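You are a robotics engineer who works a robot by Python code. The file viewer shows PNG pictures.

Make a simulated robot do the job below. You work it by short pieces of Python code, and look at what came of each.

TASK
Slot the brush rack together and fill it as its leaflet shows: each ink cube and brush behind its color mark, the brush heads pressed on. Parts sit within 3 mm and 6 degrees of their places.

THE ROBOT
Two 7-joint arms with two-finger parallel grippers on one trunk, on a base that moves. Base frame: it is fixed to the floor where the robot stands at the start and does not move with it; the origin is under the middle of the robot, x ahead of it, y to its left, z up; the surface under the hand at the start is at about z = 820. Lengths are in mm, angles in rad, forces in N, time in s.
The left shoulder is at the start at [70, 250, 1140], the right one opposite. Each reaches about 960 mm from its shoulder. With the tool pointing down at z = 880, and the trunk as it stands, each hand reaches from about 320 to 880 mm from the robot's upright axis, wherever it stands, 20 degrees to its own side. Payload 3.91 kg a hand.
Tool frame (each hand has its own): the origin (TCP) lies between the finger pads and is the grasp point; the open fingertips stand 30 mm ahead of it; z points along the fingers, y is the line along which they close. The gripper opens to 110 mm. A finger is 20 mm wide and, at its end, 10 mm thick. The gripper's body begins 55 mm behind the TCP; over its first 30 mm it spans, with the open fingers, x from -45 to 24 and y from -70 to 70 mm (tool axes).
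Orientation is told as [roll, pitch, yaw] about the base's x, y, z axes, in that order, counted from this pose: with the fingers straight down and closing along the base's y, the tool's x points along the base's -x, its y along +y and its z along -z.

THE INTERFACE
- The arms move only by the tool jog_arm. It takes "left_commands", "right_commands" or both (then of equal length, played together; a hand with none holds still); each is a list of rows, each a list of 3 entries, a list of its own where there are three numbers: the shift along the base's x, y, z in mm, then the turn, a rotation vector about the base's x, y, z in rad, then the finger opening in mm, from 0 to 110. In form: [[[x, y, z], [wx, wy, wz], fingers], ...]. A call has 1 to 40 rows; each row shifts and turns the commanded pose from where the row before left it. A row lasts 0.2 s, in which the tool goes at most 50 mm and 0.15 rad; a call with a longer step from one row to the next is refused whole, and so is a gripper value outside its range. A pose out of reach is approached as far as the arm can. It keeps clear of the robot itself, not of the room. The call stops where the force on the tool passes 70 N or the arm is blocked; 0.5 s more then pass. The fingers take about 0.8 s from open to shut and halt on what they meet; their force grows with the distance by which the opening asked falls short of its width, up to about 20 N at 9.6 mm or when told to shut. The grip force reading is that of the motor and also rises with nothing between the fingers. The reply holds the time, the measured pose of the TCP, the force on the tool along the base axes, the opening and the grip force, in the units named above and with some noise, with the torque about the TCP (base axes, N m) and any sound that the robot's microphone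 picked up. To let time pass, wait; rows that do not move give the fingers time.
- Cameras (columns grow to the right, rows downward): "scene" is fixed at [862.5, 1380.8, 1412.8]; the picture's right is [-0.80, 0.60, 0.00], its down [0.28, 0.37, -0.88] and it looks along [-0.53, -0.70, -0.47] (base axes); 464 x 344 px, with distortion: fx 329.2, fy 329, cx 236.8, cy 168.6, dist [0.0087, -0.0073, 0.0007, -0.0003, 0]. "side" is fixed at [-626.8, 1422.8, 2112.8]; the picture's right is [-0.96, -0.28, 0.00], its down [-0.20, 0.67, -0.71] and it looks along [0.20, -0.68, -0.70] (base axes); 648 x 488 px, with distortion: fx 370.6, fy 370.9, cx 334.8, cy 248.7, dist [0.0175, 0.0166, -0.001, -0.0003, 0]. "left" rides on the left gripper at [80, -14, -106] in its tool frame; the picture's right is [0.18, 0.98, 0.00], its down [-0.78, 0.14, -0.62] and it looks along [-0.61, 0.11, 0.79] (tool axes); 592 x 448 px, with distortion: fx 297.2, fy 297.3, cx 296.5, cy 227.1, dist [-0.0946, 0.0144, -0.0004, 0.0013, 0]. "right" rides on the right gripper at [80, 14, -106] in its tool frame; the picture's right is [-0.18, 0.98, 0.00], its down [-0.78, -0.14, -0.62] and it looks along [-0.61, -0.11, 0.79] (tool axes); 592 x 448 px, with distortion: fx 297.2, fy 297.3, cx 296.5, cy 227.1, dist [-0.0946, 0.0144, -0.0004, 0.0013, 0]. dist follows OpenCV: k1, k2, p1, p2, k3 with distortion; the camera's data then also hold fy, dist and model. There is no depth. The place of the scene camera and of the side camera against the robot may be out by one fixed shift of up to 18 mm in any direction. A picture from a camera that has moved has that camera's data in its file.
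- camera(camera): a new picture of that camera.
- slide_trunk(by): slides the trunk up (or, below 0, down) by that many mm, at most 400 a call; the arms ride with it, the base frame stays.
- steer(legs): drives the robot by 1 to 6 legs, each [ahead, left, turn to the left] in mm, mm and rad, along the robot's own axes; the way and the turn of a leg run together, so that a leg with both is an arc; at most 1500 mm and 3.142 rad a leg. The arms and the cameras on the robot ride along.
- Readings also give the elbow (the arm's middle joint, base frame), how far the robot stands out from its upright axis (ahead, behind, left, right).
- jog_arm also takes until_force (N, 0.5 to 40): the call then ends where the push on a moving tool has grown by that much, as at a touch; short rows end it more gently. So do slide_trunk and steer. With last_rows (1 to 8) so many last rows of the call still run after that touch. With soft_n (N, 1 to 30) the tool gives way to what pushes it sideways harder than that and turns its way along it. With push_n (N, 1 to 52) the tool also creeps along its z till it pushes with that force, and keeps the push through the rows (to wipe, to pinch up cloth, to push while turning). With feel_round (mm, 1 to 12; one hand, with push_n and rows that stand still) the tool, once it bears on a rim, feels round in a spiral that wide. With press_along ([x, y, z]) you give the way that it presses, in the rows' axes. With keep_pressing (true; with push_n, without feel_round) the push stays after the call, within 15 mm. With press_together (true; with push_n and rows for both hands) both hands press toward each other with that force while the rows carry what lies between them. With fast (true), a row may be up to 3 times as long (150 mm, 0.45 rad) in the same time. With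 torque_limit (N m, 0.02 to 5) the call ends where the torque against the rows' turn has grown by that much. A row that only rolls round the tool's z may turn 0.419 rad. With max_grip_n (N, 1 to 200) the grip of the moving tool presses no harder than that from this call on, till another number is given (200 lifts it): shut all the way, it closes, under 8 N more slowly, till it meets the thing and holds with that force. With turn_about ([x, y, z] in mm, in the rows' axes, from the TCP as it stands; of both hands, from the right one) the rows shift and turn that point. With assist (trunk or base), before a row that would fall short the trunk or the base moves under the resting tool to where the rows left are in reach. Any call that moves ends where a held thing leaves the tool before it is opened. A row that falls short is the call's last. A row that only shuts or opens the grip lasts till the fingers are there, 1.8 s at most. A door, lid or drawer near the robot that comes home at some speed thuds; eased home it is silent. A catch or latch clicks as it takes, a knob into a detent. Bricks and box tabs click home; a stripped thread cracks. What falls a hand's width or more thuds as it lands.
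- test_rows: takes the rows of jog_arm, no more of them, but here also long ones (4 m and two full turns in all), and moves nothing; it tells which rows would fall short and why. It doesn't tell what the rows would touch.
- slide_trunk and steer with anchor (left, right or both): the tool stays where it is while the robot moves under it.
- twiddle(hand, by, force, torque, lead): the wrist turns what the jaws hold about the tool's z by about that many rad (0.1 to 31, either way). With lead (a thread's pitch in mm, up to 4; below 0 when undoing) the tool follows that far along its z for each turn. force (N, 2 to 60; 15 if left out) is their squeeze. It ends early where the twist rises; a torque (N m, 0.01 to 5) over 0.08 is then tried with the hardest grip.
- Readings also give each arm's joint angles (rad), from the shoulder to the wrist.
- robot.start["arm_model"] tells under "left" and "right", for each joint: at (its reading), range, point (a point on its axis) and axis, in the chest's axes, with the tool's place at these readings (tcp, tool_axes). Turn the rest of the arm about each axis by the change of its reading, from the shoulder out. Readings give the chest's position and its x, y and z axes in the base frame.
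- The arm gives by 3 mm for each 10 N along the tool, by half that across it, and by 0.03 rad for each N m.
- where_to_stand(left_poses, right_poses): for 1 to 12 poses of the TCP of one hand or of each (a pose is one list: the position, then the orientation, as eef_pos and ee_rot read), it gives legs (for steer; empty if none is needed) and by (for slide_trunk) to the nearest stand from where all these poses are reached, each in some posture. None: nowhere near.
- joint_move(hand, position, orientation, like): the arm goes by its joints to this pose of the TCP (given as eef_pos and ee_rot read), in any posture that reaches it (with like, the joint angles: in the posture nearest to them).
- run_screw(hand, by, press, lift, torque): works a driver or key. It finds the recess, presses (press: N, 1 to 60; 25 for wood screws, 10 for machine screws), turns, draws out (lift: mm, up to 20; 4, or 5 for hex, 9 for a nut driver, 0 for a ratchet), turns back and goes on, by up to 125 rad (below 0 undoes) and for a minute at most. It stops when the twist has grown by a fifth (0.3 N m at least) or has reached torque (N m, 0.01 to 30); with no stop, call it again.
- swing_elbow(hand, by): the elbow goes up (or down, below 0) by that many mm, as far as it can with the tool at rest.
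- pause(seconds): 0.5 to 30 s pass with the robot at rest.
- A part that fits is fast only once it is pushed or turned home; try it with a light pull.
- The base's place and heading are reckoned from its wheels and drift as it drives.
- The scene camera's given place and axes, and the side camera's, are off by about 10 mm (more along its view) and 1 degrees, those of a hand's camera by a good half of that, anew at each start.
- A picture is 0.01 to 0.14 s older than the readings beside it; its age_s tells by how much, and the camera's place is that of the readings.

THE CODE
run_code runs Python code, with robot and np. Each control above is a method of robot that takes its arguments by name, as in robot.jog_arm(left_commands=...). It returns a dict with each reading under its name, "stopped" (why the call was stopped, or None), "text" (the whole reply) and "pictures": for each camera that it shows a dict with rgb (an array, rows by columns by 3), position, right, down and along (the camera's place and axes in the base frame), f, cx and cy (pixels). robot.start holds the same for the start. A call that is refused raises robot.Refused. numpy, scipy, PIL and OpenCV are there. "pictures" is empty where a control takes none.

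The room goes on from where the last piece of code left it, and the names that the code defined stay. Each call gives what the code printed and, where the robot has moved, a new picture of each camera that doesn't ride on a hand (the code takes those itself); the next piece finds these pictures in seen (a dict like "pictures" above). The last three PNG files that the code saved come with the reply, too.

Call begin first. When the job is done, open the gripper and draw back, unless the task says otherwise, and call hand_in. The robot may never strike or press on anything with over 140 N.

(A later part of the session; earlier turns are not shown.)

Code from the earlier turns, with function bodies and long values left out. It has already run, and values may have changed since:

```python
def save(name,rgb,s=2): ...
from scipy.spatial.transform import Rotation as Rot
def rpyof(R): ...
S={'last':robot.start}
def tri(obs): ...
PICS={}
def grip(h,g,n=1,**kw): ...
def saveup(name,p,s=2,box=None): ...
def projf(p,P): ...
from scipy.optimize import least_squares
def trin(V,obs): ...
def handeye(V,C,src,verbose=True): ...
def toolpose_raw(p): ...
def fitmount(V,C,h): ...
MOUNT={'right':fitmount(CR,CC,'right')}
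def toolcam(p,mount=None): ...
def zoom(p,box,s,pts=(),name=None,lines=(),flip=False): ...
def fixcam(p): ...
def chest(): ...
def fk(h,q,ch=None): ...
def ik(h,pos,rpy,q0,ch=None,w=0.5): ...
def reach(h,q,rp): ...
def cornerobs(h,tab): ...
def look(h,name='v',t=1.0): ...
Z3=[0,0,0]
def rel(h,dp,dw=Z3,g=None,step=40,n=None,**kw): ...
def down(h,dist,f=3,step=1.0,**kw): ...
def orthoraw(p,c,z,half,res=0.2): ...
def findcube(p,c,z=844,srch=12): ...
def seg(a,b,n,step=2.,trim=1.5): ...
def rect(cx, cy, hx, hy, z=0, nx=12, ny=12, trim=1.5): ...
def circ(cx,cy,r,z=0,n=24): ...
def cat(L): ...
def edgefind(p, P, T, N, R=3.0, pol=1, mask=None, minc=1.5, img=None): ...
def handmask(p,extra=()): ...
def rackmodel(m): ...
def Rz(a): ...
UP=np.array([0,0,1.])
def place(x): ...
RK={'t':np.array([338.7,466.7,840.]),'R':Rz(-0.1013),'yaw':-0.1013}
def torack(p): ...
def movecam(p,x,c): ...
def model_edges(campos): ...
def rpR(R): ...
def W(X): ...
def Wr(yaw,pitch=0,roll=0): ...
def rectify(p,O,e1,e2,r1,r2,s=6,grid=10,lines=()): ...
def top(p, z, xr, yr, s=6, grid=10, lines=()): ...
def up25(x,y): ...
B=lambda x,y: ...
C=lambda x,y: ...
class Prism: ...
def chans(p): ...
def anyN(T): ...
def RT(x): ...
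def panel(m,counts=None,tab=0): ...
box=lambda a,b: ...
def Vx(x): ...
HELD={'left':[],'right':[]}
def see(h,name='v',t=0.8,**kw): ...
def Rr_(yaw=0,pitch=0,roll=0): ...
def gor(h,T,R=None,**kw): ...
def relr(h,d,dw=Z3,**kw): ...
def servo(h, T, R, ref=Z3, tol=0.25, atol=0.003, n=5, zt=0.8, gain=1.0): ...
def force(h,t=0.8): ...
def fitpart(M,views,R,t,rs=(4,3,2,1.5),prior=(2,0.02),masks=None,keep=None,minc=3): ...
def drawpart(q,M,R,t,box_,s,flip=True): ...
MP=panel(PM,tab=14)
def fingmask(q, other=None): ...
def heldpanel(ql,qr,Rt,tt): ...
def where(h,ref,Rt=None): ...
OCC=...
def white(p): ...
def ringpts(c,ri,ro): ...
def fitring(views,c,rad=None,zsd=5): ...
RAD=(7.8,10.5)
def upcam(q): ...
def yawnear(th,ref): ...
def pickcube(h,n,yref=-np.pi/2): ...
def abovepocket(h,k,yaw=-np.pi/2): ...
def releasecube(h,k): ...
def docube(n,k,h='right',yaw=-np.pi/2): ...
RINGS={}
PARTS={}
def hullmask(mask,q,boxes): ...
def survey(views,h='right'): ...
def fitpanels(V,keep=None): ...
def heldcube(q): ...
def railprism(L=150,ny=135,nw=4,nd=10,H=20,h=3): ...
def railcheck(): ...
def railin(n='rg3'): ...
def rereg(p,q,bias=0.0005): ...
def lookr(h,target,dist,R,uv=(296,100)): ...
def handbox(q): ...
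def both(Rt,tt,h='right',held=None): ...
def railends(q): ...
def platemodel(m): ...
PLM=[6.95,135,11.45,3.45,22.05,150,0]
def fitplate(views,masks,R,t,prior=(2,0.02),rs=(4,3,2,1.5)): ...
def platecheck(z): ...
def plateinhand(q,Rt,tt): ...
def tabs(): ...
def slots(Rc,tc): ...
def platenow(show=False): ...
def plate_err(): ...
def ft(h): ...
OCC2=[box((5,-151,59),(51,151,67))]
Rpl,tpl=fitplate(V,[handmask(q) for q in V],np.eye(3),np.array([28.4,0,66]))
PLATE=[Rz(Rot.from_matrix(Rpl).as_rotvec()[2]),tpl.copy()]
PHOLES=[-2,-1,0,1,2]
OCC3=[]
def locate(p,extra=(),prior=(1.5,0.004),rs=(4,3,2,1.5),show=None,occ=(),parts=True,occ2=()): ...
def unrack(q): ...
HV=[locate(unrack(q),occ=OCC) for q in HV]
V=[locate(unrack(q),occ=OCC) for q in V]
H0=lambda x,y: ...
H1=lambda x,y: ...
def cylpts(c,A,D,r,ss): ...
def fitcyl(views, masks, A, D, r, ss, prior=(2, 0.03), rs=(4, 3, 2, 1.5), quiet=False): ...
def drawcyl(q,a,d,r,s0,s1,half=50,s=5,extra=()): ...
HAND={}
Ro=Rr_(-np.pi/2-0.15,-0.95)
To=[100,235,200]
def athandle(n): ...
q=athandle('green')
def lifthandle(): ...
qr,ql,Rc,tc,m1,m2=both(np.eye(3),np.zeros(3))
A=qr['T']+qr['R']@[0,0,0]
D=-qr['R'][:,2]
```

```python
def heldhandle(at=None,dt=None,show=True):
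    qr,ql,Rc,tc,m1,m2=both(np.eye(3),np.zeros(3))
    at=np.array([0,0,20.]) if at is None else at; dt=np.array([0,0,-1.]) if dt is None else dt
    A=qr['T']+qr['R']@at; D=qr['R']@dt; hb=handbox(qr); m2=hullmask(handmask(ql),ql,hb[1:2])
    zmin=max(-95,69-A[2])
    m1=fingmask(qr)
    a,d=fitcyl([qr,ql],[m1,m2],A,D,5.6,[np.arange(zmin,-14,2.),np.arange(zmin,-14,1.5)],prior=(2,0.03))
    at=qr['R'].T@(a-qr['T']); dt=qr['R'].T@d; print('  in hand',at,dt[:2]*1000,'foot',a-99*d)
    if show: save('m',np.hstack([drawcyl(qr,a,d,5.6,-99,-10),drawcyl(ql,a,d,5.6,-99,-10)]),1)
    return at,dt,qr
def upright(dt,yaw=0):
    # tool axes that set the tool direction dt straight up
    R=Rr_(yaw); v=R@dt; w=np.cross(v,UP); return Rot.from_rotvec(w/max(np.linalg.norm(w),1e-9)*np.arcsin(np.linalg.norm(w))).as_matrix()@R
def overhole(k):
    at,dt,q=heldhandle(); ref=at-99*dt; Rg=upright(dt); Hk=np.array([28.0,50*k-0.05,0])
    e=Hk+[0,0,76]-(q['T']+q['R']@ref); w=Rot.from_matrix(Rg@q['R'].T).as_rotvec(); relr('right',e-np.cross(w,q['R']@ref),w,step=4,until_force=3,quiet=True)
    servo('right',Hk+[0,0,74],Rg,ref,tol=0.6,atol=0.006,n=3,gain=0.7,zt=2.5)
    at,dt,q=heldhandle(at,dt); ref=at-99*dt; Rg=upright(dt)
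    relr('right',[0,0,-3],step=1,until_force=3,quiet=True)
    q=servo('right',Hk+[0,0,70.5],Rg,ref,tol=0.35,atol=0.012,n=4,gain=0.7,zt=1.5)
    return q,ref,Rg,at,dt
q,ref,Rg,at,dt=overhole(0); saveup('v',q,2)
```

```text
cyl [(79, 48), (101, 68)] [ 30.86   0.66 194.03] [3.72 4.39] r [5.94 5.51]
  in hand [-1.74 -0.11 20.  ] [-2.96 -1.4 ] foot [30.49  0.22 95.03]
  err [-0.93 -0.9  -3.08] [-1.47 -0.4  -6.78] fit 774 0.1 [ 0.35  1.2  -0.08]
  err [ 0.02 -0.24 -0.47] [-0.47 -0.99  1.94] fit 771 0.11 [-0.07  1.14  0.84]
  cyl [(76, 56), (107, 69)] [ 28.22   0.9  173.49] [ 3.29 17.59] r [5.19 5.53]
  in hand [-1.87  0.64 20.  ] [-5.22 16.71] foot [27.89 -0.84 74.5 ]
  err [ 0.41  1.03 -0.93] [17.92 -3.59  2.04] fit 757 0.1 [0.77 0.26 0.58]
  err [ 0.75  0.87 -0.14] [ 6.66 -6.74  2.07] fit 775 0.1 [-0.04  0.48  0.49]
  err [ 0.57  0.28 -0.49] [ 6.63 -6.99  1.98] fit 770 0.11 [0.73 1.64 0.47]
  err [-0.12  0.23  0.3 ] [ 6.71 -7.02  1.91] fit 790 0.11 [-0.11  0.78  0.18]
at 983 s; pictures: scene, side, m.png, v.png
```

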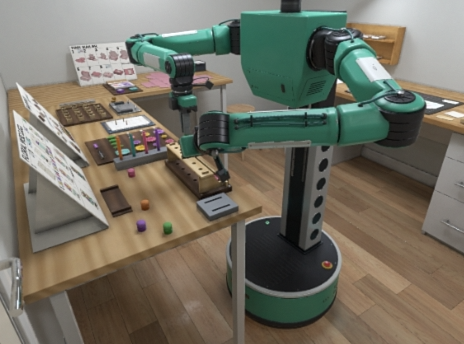

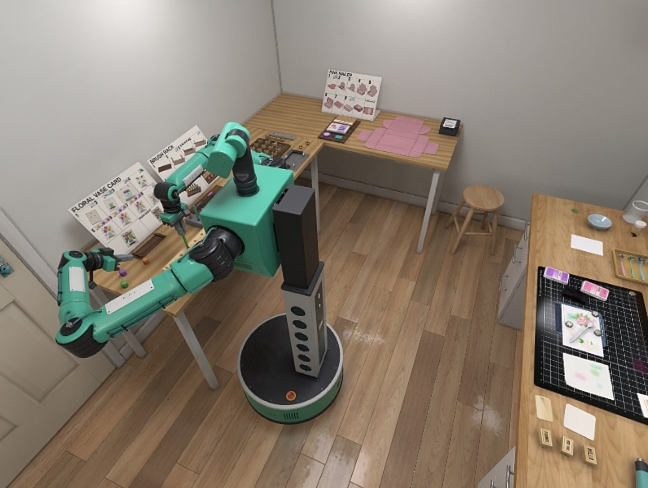

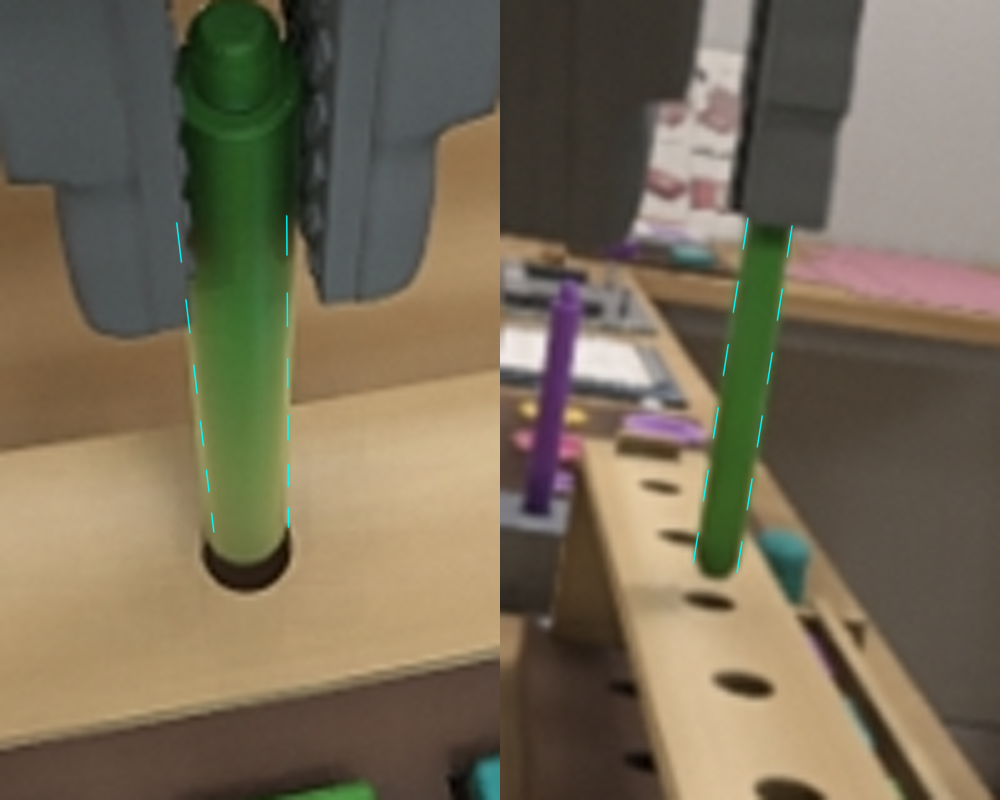

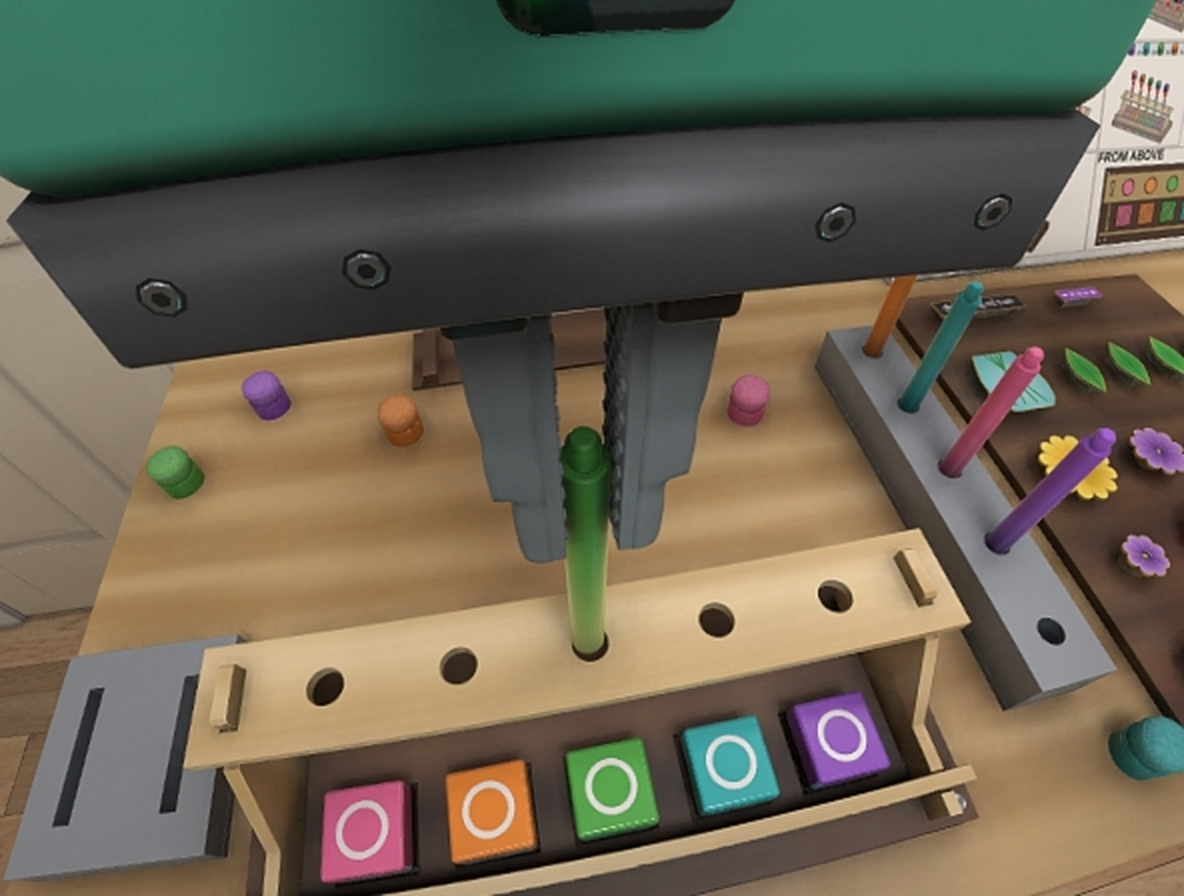

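```python
def heldhandle(at=None,dt=None,show=True):
    qr,ql,Rc,tc,m1,m2=both(np.eye(3),np.zeros(3))
    at=np.array([0,0,20.]) if at is None else at.copy(); dt=np.array([0,0,-1.]) if dt is None else dt.copy()
    at[1]=0; dt[1]=0
    A=qr['T']+qr['R']@at; D=qr['R']@dt; hb=handbox(qr); m2=hullmask(handmask(ql),ql,hb[1:2])
    zmin=max(-95,69-A[2])
    a,d=fitcyl([ql],[m2],A,D,5.6,[np.arange(zmin,-14,1.5)],prior=(2,0.03))
    at=qr['R'].T@(a-qr['T']); dt=qr['R'].T@d
    # keep what the side camera cannot see at the pads' middle
    v=qr['R'].T@(a-ql['position']); at=at-v*at[1]/v[1]; at=at+dt*(at[2]-20)/-dt[2]; dt=dt-v*dt[1]/v[1]; dt/=np.linalg.norm(dt)
    a=qr['T']+qr['R']@at; d=qr['R']@dt
    print('  in hand',at,dt[:2]*1000,'foot',a-99*d)
    if show: save('m',np.hstack([drawcyl(qr,a,d,5.6,-99,-10),drawcyl(ql,a,d,5.6,-99,-10)]),1)
    S['qr'],S['ql']=qr,ql
    return at,dt,qr
at,dt,q=heldhandle(np.array([-1.8,0,20.]),np.array([-0.004,0,-1.]))
saveup('a',PICS['v'],2); saveup('b',PICS['o'],2)
print(q['T'],Rot.from_matrix(q['R']@Rr_(0).T).as_rotvec()*1000)
```

```text
cyl [(106, 64)] [ 28.57  -0.45 169.2 ] [  2.41 -10.52] r [5.52]
  in hand [-1.66  0.   20.  ] [-0.85  0.  ] foot [28.36  0.72 70.21]
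[ 26.98  -0.47 189.21] [10.05  1.67 -1.99]
at 983 s; pictures: scene, side, m.png, a.png, b.png
```

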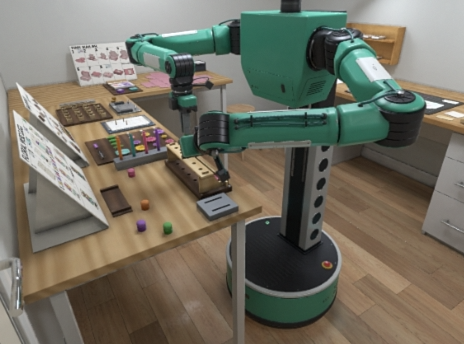

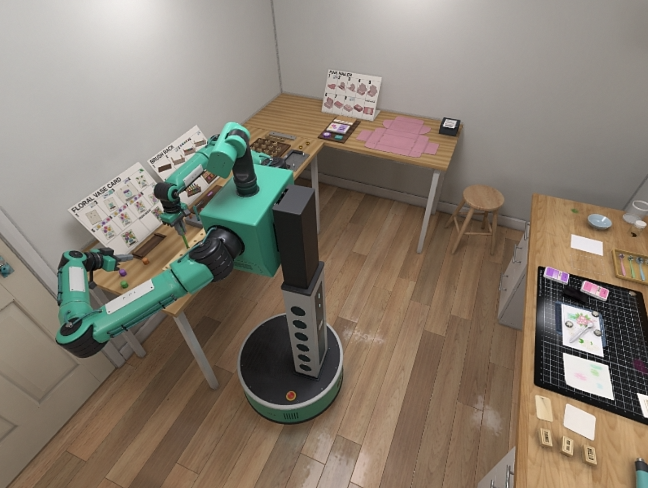

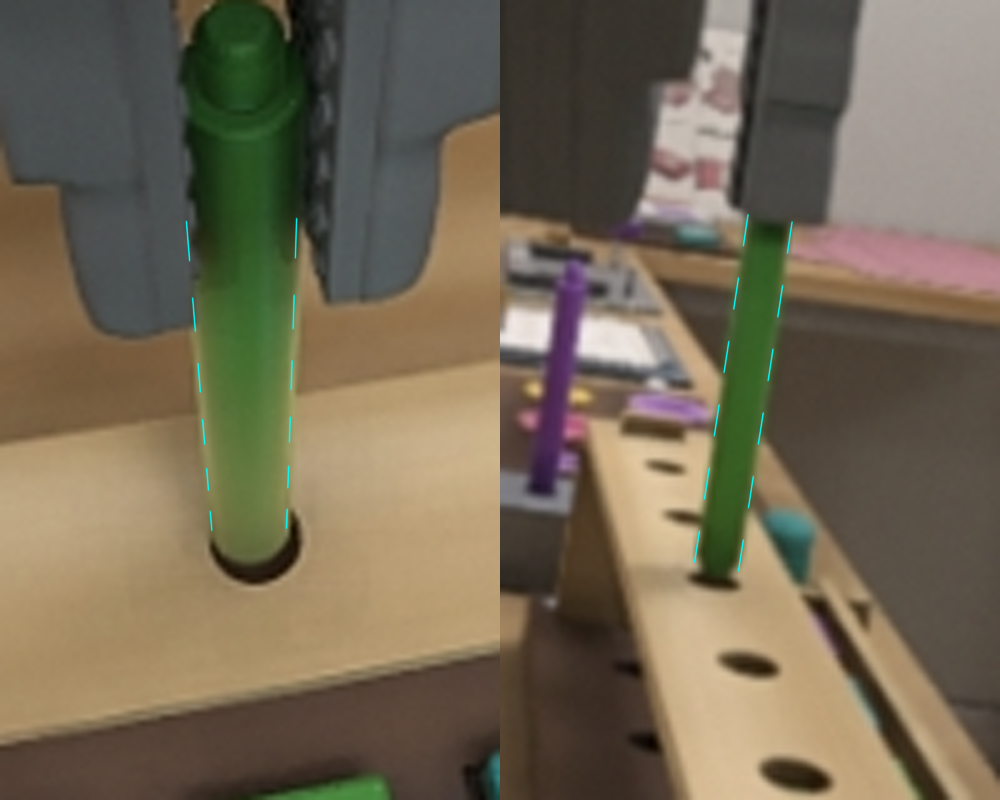

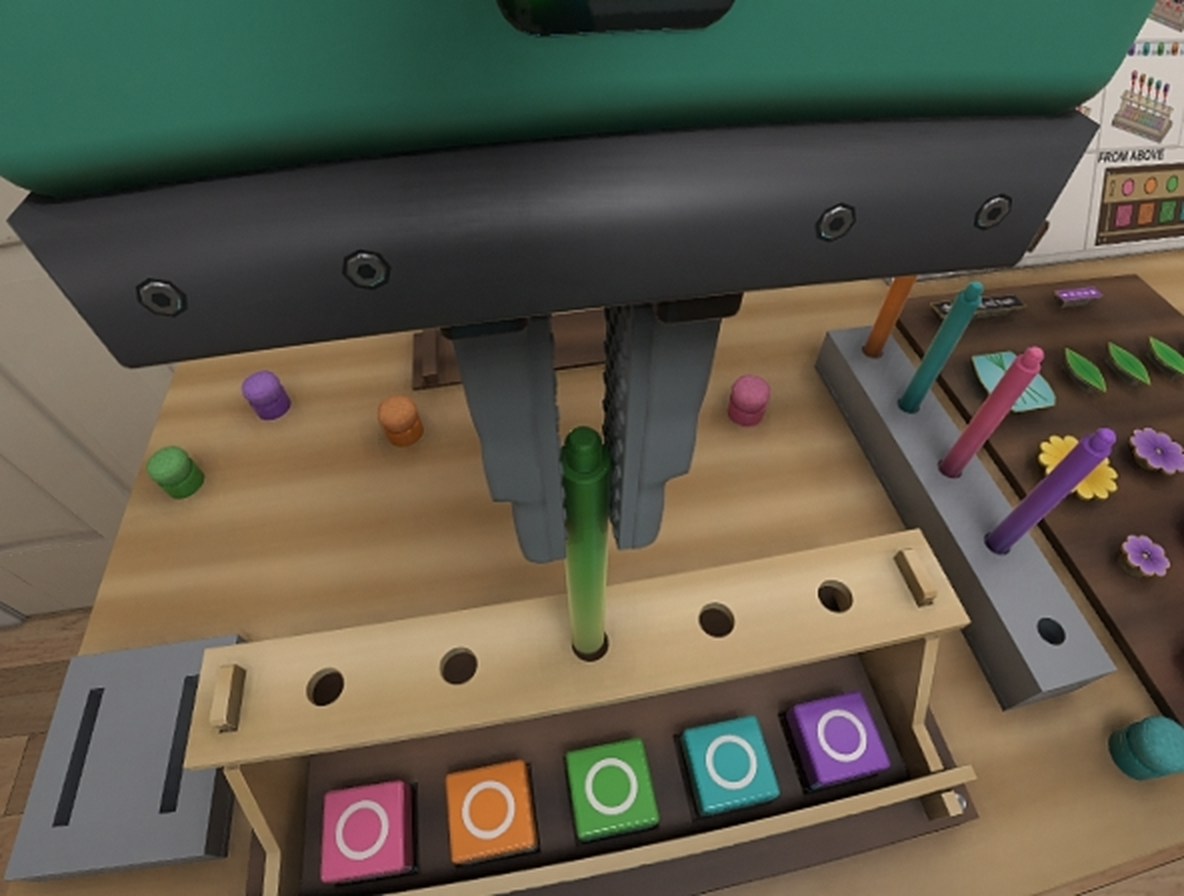

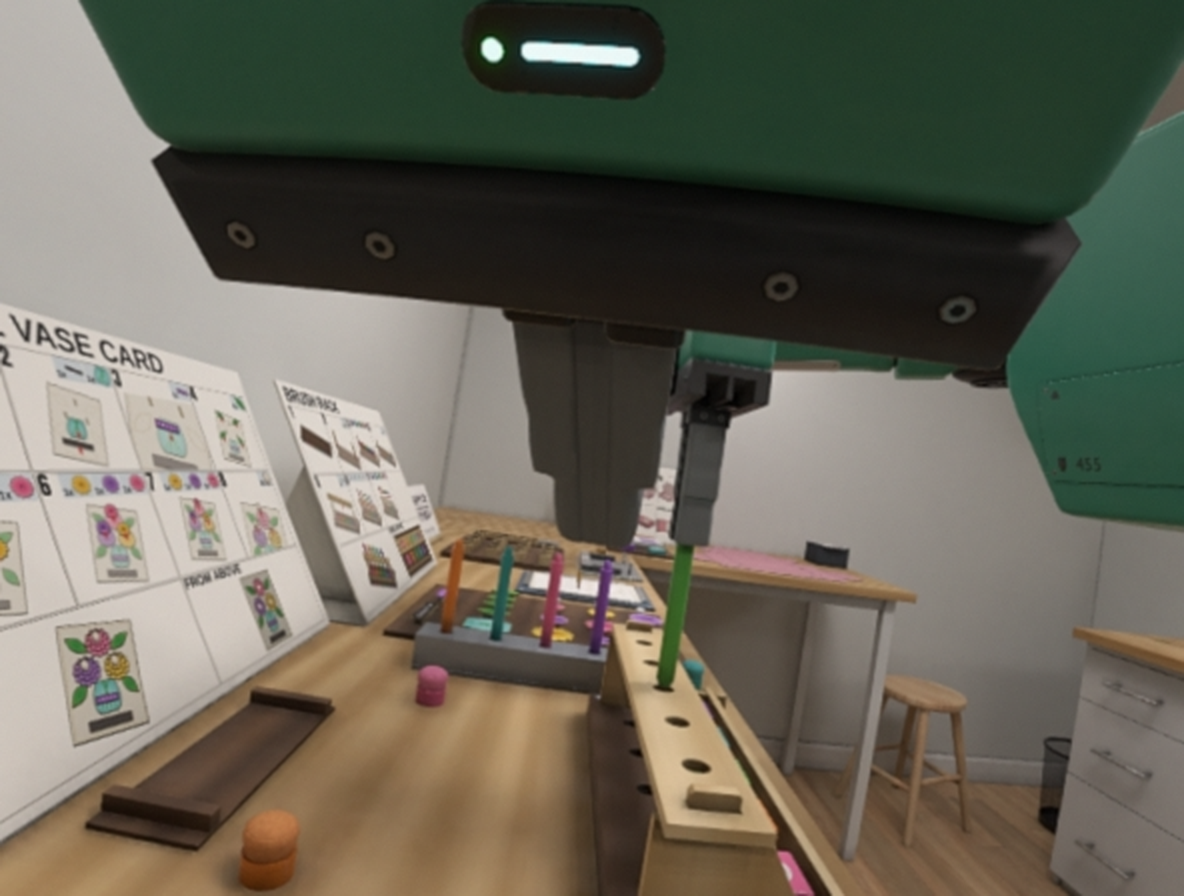

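```python
ref=at-99*dt; Rg=upright(dt)
q=servo('right',[28,-0.05,70.5],Rg,ref,tol=0.35,atol=0.004,n=5,gain=0.7,zt=1.5)
ft('right')
r=relr('right',[0,0,-12],step=1,until_force=2,quiet=True); print(r['stopped']); ft('right')
q,X=where('right',ref,Rg.T)
ql=see('left',name='o',t=0,occ2=handbox(q))
a=q['T']+q['R']@at; d=q['R']@dt
save('m',np.hstack([drawcyl(q,a,d,5.6,-99,-10),drawcyl(ql,a,d,5.6,-99,-10)]),1)
```

```text
err [-0.36 -0.76  0.3 ] [-10.08  -2.68   1.99] fit 787 0.1 [-0.14  0.75  0.19]
  err [-0.63 -0.81  0.06] [-4.53  4.09  2.01] fit 753 0.1 [ 0.46  0.3  -0.2 ]
  err [-0.64 -0.04 -0.17] [-4.64  4.1   2.08] fit 767 0.11 [-0.26  0.36  1.08]
  err [ 0.16  0.09 -0.36] [ 3.68 -1.61  1.94] fit 777 0.1 [0.36 0.79 0.7 ]
  F [ 0.34  0.04 -0.29] M [-0.01, -0.001, 0.03]
None
  F [-0.08  0.14 -0.02] M [-0.041, 0.006, -0.02]
  ref at [27.64 -0.29 58.35] tilt [-3.6   1.63 -2.18] F [ 0.08 -0.12 -0.27] 766 0.1
at 993 s; pictures: scene, side, m.png
```

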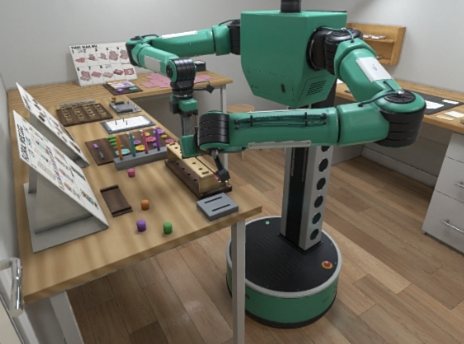

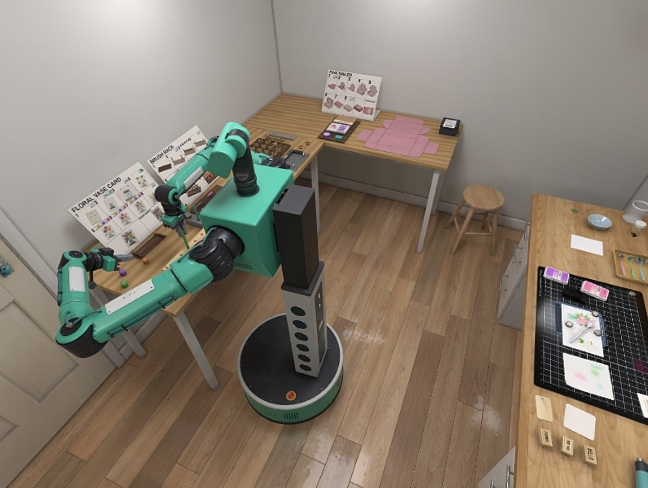

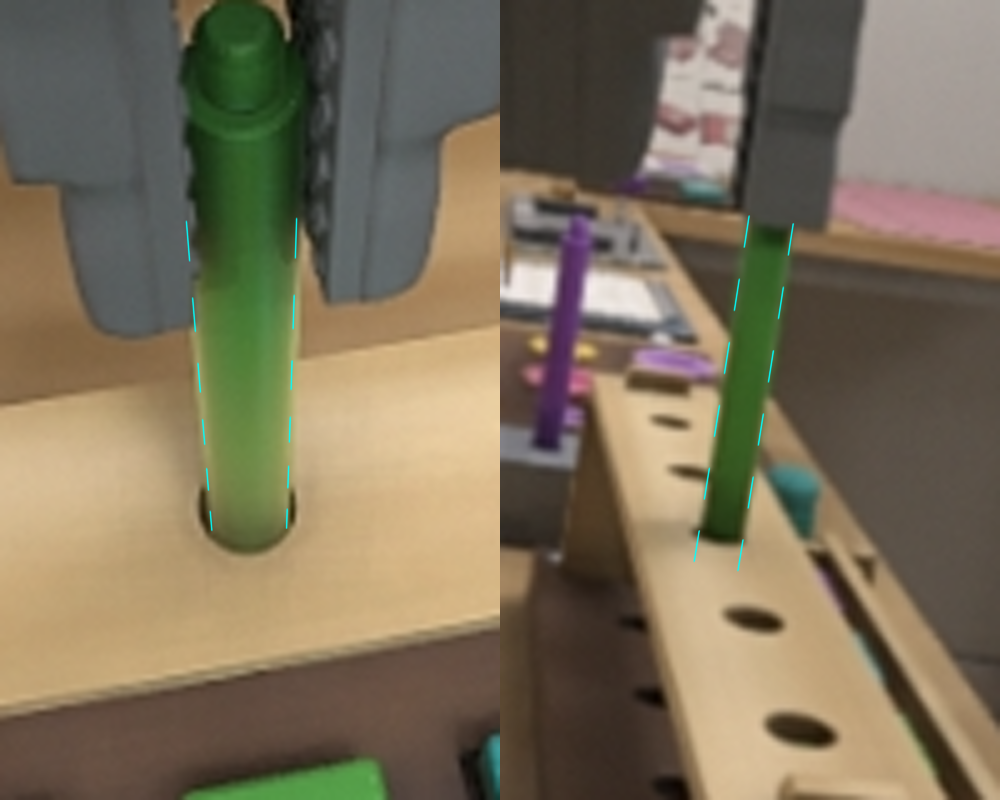

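```python
PHOLES.remove(0)
for dz in (-26,-27):
    r=relr('right',[0,0,dz],step=3,until_force=2.5,quiet=True); print(r['stopped']); 
    q,X=where('right',ref,Rg.T)
    if r['stopped']: break
ql=see('left',name='o',t=0,occ2=handbox(q))
a=q['T']+q['R']@at; d=q['R']@dt
saveup('a',PICS['v'],2); saveup('b',PICS['o'],2)
```

```text
None
  ref at [27.71  0.29 33.06] tilt [-3.47  2.72 -1.91] F [ 0.18  0.03 -0.17] 789 0.12
None
  ref at [28.22 -0.09  5.03] tilt [-3.95  8.01 -2.02] F [-0.42 -0.13  0.29] 650 0.21
at 999 s; pictures: scene, side, a.png, b.png
```

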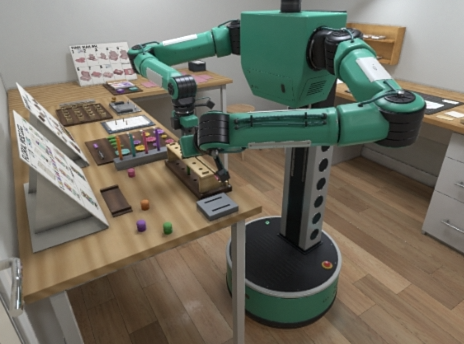

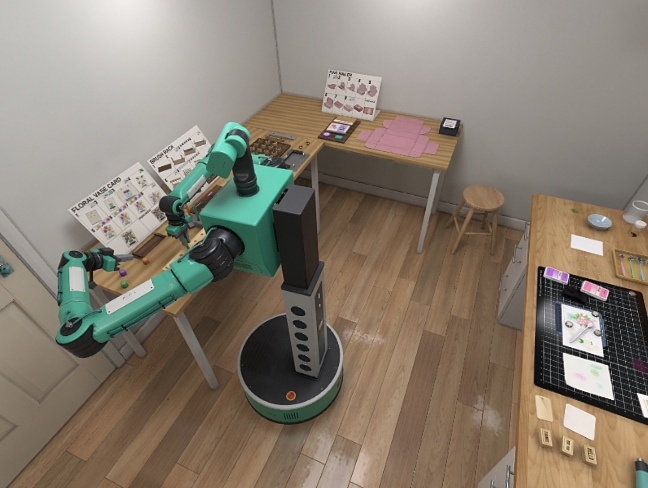

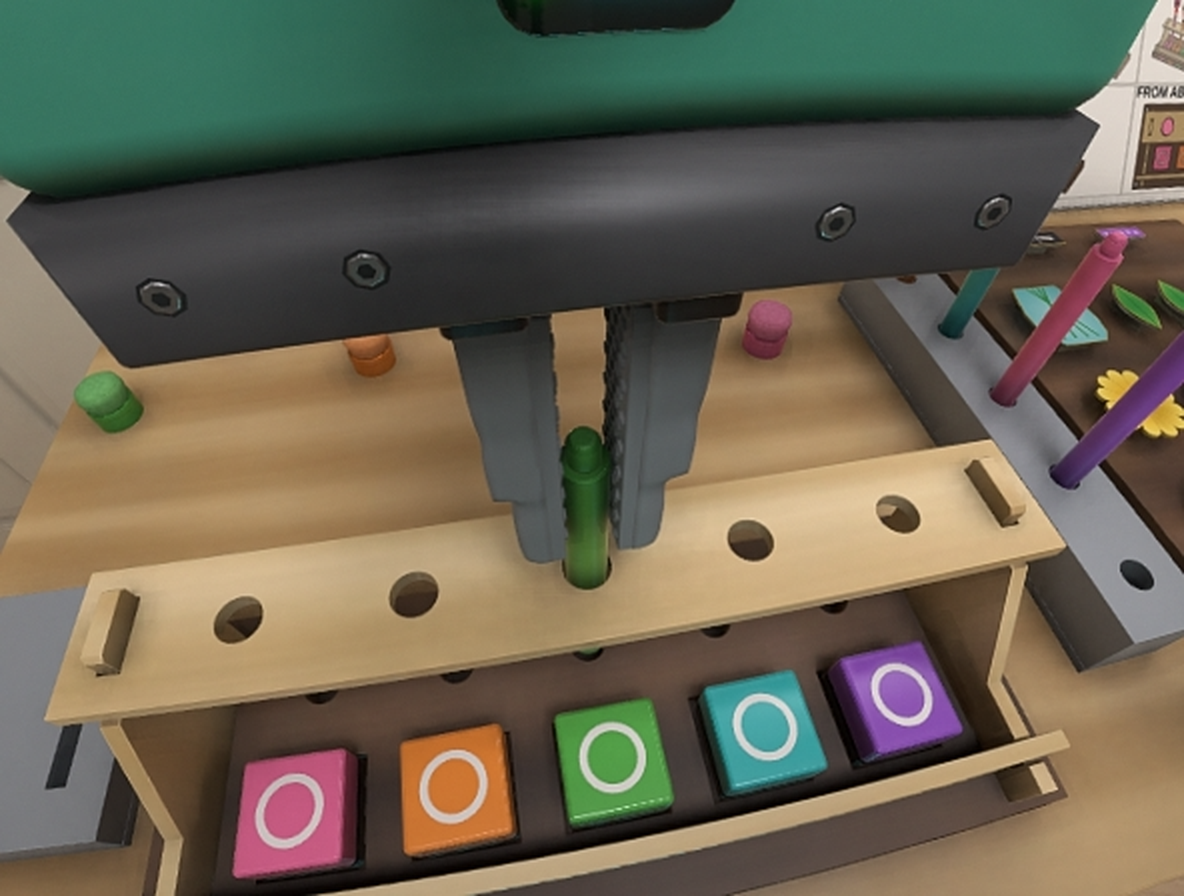

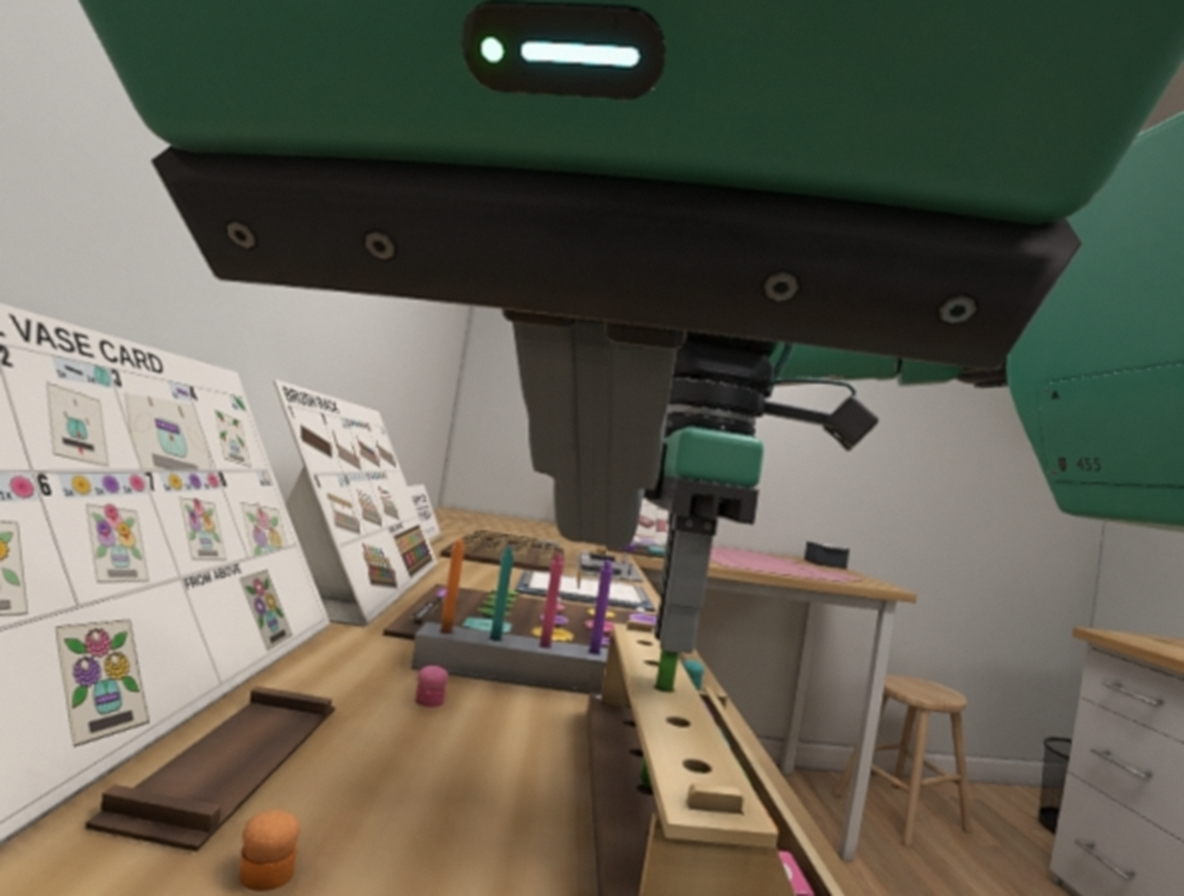

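```python
q,X=where('right',ref,Rg.T)
r=relr('right',[0,0,-22],step=1,until_force=3,quiet=True); print(r['stopped']); ft('right')
q,X=where('right',ref,Rg.T); print(q['T'])
ql=see('left',name='o',t=0,occ2=handbox(q))
saveup('a',PICS['v'],2)
```

```text
ref at [28.22 -0.06  5.06] tilt [-3.84  7.99 -1.9 ] F [ 0.05 -0.01 -0.09] 640 0.22
right pos [366.7 468.4 946.6] rot [0.001, 0.002, -0.103] F [ 0.2 -1.1 -1. ] w 11.1 gf 12.9 stop stopped in row 22 (right hand): the force on the tool changed by as much as was asked; the commanded pose now lies on the row's line, as far along as the tool got t 1004.9
stopped in row 22 (right hand): the force on the tool changed by as much as was asked; the commanded pose now lies on the row's line, as far along as the tool got
  F [ 1.39  0.47 -0.24] M [0.049, -0.086, -0.03]
  ref at [ 27.72  -0.23 -13.4 ] tilt [ 0.18  9.33 -2.28] F [1.12 0.38 0.19] 619 0.22
[ 27.15  -0.25 105.61]
at 1007 s; pictures: scene, side, a.png
```

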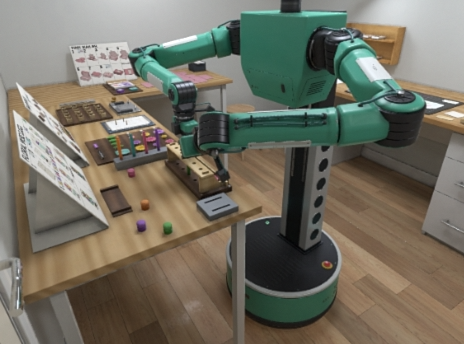

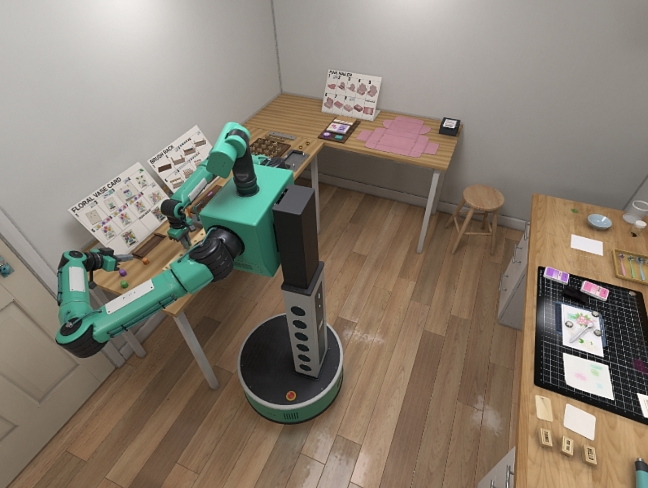

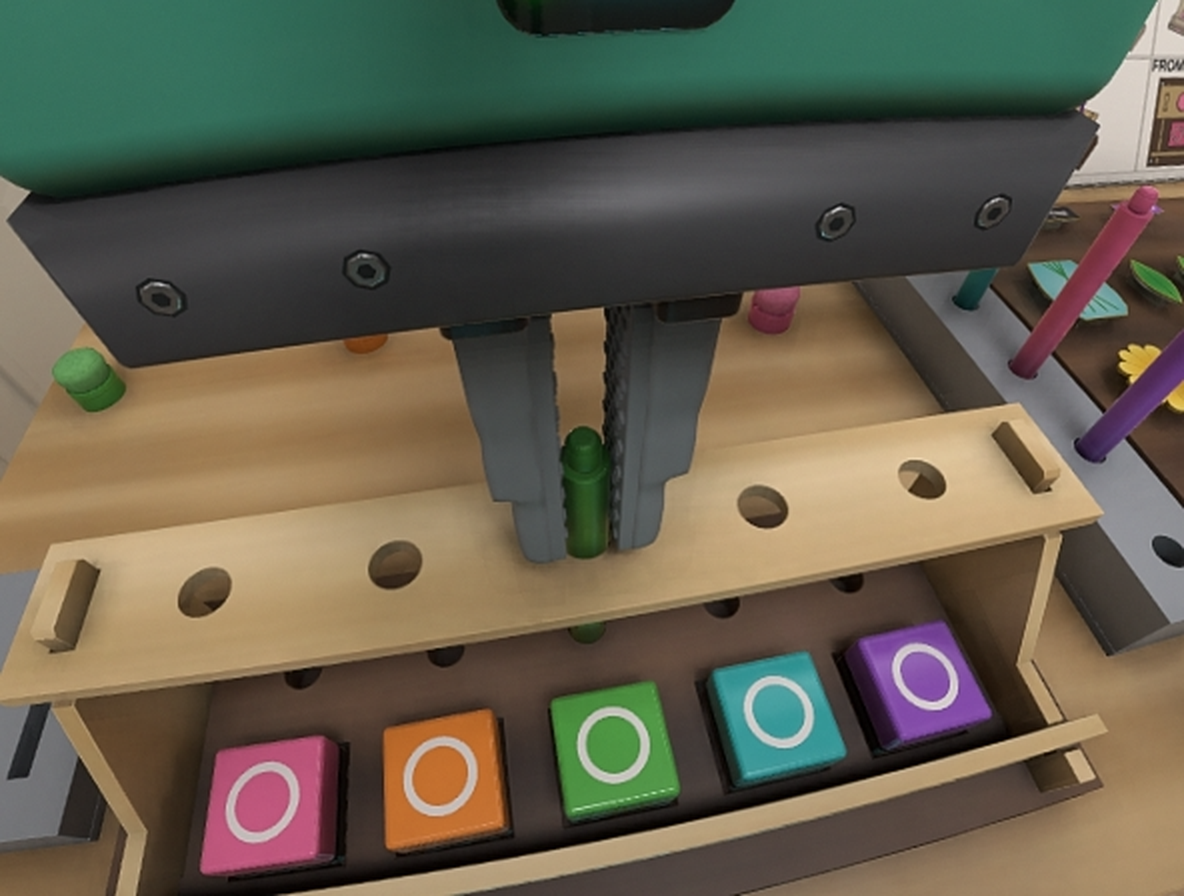

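```python
def releasehandle(k):
    grip('right',14.5,2,quiet=True); ft('right'); grip('right',20,quiet=True); grip('right',30,quiet=True)
    HELD['right']=[]; OCC3.append(box((21,50*k-7,-1),(35,50*k+7,111)))
    q=see('right'); 
    r=relr('right',[0,0,20],step=5,until_force=4,quiet=True); assert not r['stopped']
    r=relr('right',[0,0,60],step=15,quiet=True); assert not r['stopped']
releasehandle(0)
qr,ql,_,_,m1,m2=both(np.eye(3),Z3); print(qr['fit'],ql['fit'])
a,d=fitcyl([qr,ql],[handmask(qr),handmask(ql)],[28,0,80],UP,5.6,[np.r_[np.arange(-10,18,1.)],np.arange(-10,18,1.)],prior=(2,0.02))
def toprings(a,d,z): return [np.array([a+d*(z_-a[2])/d[2]+r_*np.array([np.cos(t),np.sin(t),0]) for t in np.linspace(0,2*np.pi,25)]) for z_,r_ in z]
save('m',np.hstack([drawcyl(q_,a,d,5.6,-14,20,half=35,s=7,extra=toprings(a,d,[(100,5.6),(108,3.7)])) for q_ in (qr,ql)]),1)
saveup('a',PICS['v'],2)
```

```text
F [ 0.23  0.23 -0.23] M [-0.04, -0.004, 0.04]
{'n': 814, 'good': 746, 'med': 0.17, 'dx': array([ 1.12,  0.13, -0.06]), 'dw': array([0.48, 9.45, 2.29]), 'sd': array([0.13, 0.09, 0.05])} {'n': 377, 'good': 335, 'med': 0.13, 'dx': array([ 1.06,  1.88, -0.25]), 'dw': array([-2.02, 10.22,  3.79]), 'sd': array([0.3 , 0.47, 0.39])}
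  cyl [(53, 43), (56, 51)] [28.51 -0.35 80.  ] [ 9.44 -4.28] r [5.66 5.5 ]
at 1014 s; pictures: scene, side, m.png, a.png
```

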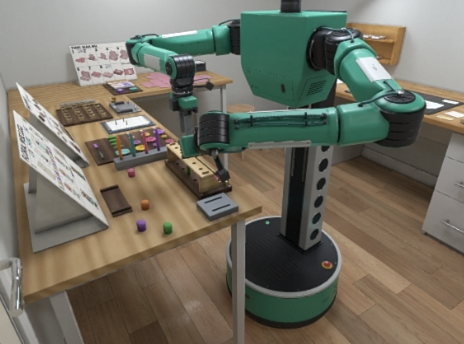

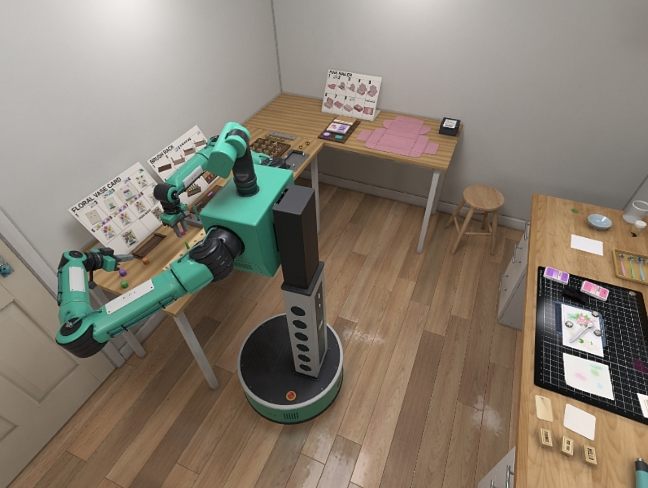

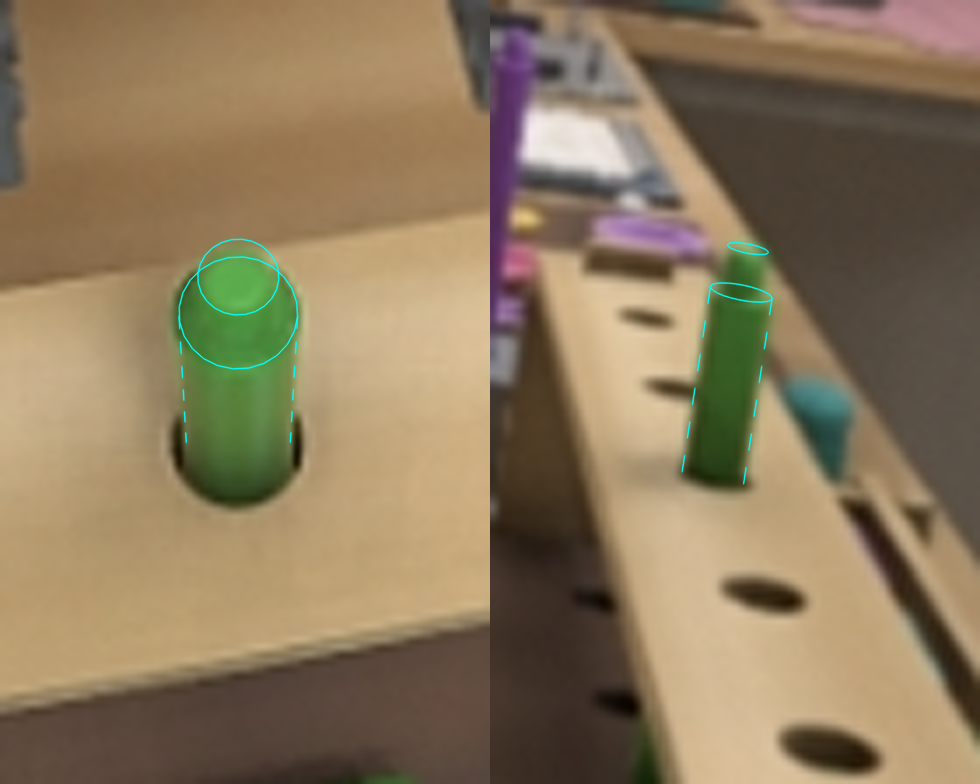

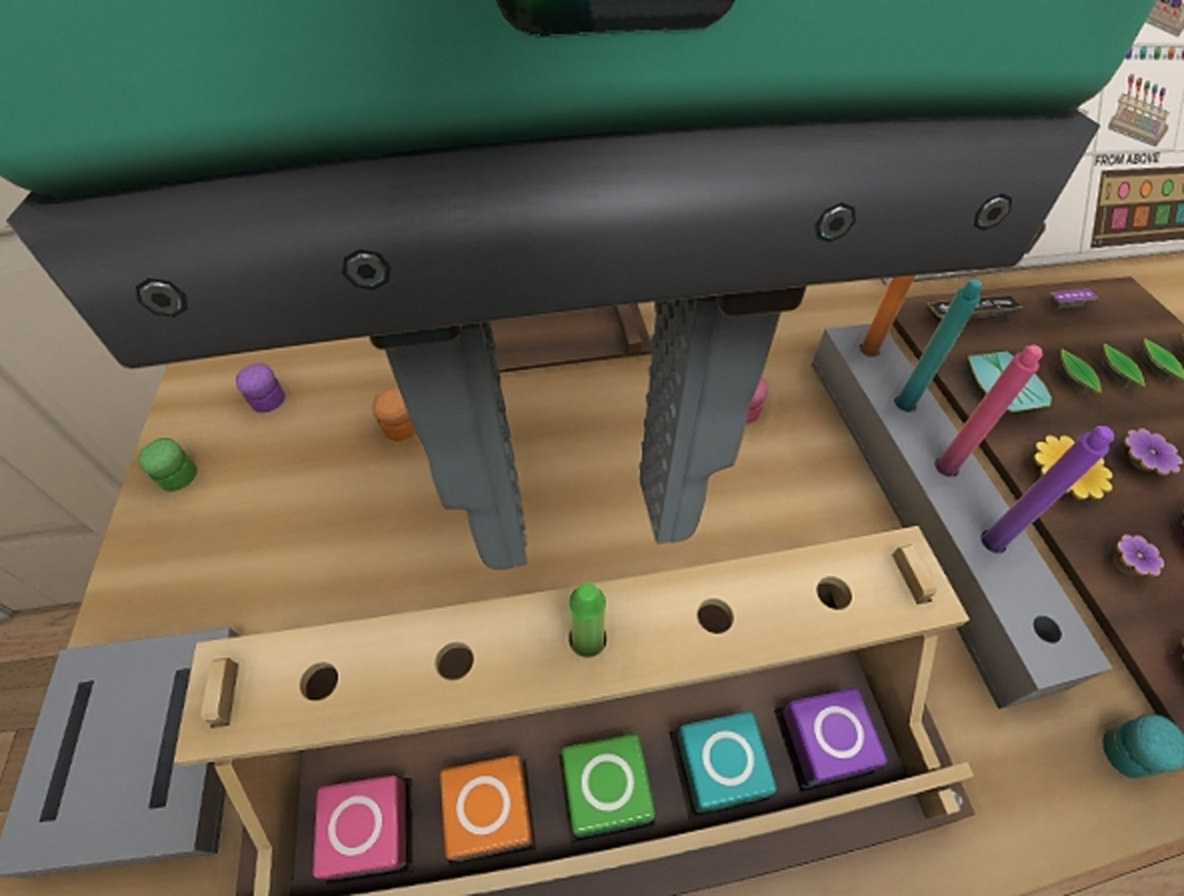

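```python
print(PLATE, {k:(v[2],Rot.from_matrix(v[1]).as_rotvec()) for k,v in PARTS.items()})
for nm_ in ('v','o'):
    for parts in (True,False):
        q=locate(PICS[nm_],occ=OCC,parts=parts); print(nm_,parts,q['fit'])
    Rc,tc=fitplate([q],[hullmask(handmask(q),q,OCC3)],*PLATE,prior=(2,2,0.3,0.002,0.004,0.01))
```

```text
[array([[ 1.,  0.,  0.],
       [-0.,  1., -0.],
       [-0.,  0.,  1.]]), array([27.93, -0.11, 65.97])] {'side-1': (array([   0.05, -134.67,    0.32]), array([-0.,  0.,  0.])), 'side1': (array([  0.3 , 135.02,   0.31]), array([-0.,  0., -0.])), 'rail': (array([-42.59,  -0.14,   0.49]), array([ 0.  , -0.  , -1.57]))}
v True {'n': 814, 'good': 746, 'med': 0.17, 'dx': array([ 1.12,  0.13, -0.06]), 'dw': array([0.48, 9.45, 2.29]), 'sd': array([0.13, 0.09, 0.05])}
v False {'n': 350, 'good': 349, 'med': 0.07, 'dx': array([-0.89,  0.4 ,  0.28]), 'dw': array([-0.88, -1.51,  1.44]), 'sd': array([0.41, 0.16, 0.13])}
  plate fit [(257, 232)] dx [-0.7   0.09  0.13] dw [-0.6   5.58 -0.03] sd [0.03 0.05 0.06 0.76 2.57 0.4 ]
o True {'n': 377, 'good': 335, 'med': 0.13, 'dx': array([ 1.06,  1.88, -0.25]), 'dw': array([-2.02, 10.22,  3.79]), 'sd': array([0.3 , 0.47, 0.39])}
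o False {'n': 35, 'good': 32, 'med': 0.17, 'dx': array([-0.68,  1.96,  1.24]), 'dw': array([0.4 , 0.86, 5.37]), 'sd': array([0.95, 0.75, 0.95])}
  plate fit [(209, 175)] dx [0.28 0.73 0.42] dw [1.09 6.27 3.91] sd [0.14 0.53 0.2  0.76 2.85 0.84]
at 1014 s; pictures: none, as the robot has not moved
```

```python
q=S['ql']; qr_=S['qr']; a=qr_['T']+qr_['R']@at; d=qr_['R']@dt
print(q['fit'],q['position'])
def ring(c,r,n=33): return np.array([np.array(c)+r*np.array([np.cos(t),np.sin(t),0]) for t in np.linspace(0,2*np.pi,n)])
u=projf(q,np.array([[28,0,75.]]))[0].astype(int)
P,_,_=cylpts(q['position'],a,d,5.6,np.linspace(-99,-10,12)); uu=projf(q,P)
i1=zoom(q,(u[0]-25,u[1]-45,u[0]+25,u[1]+40),12,lines=[uu[i:i+2] for i in list(range(0,12,2))+list(range(12,24,2))]+[projf(q,ring([27.93,50*k-0.11,65.97],PLM[0])) for k in range(-2,3)],flip=True)
i2=zoom(q,(u[0]-25,u[1]-45,u[0]+25,u[1]+40),12,flip=True)
save('m',np.hstack([i1,i2]),1)
```

```text
{'n': 406, 'good': 344, 'med': 0.13, 'dx': array([0.97, 2.14, 0.46]), 'dw': array([-0.86,  8.04,  2.29]), 'sd': array([0.25, 0.41, 0.34])} [108.85 373.99 194.77]
at 1014 s; pictures: m.png
```

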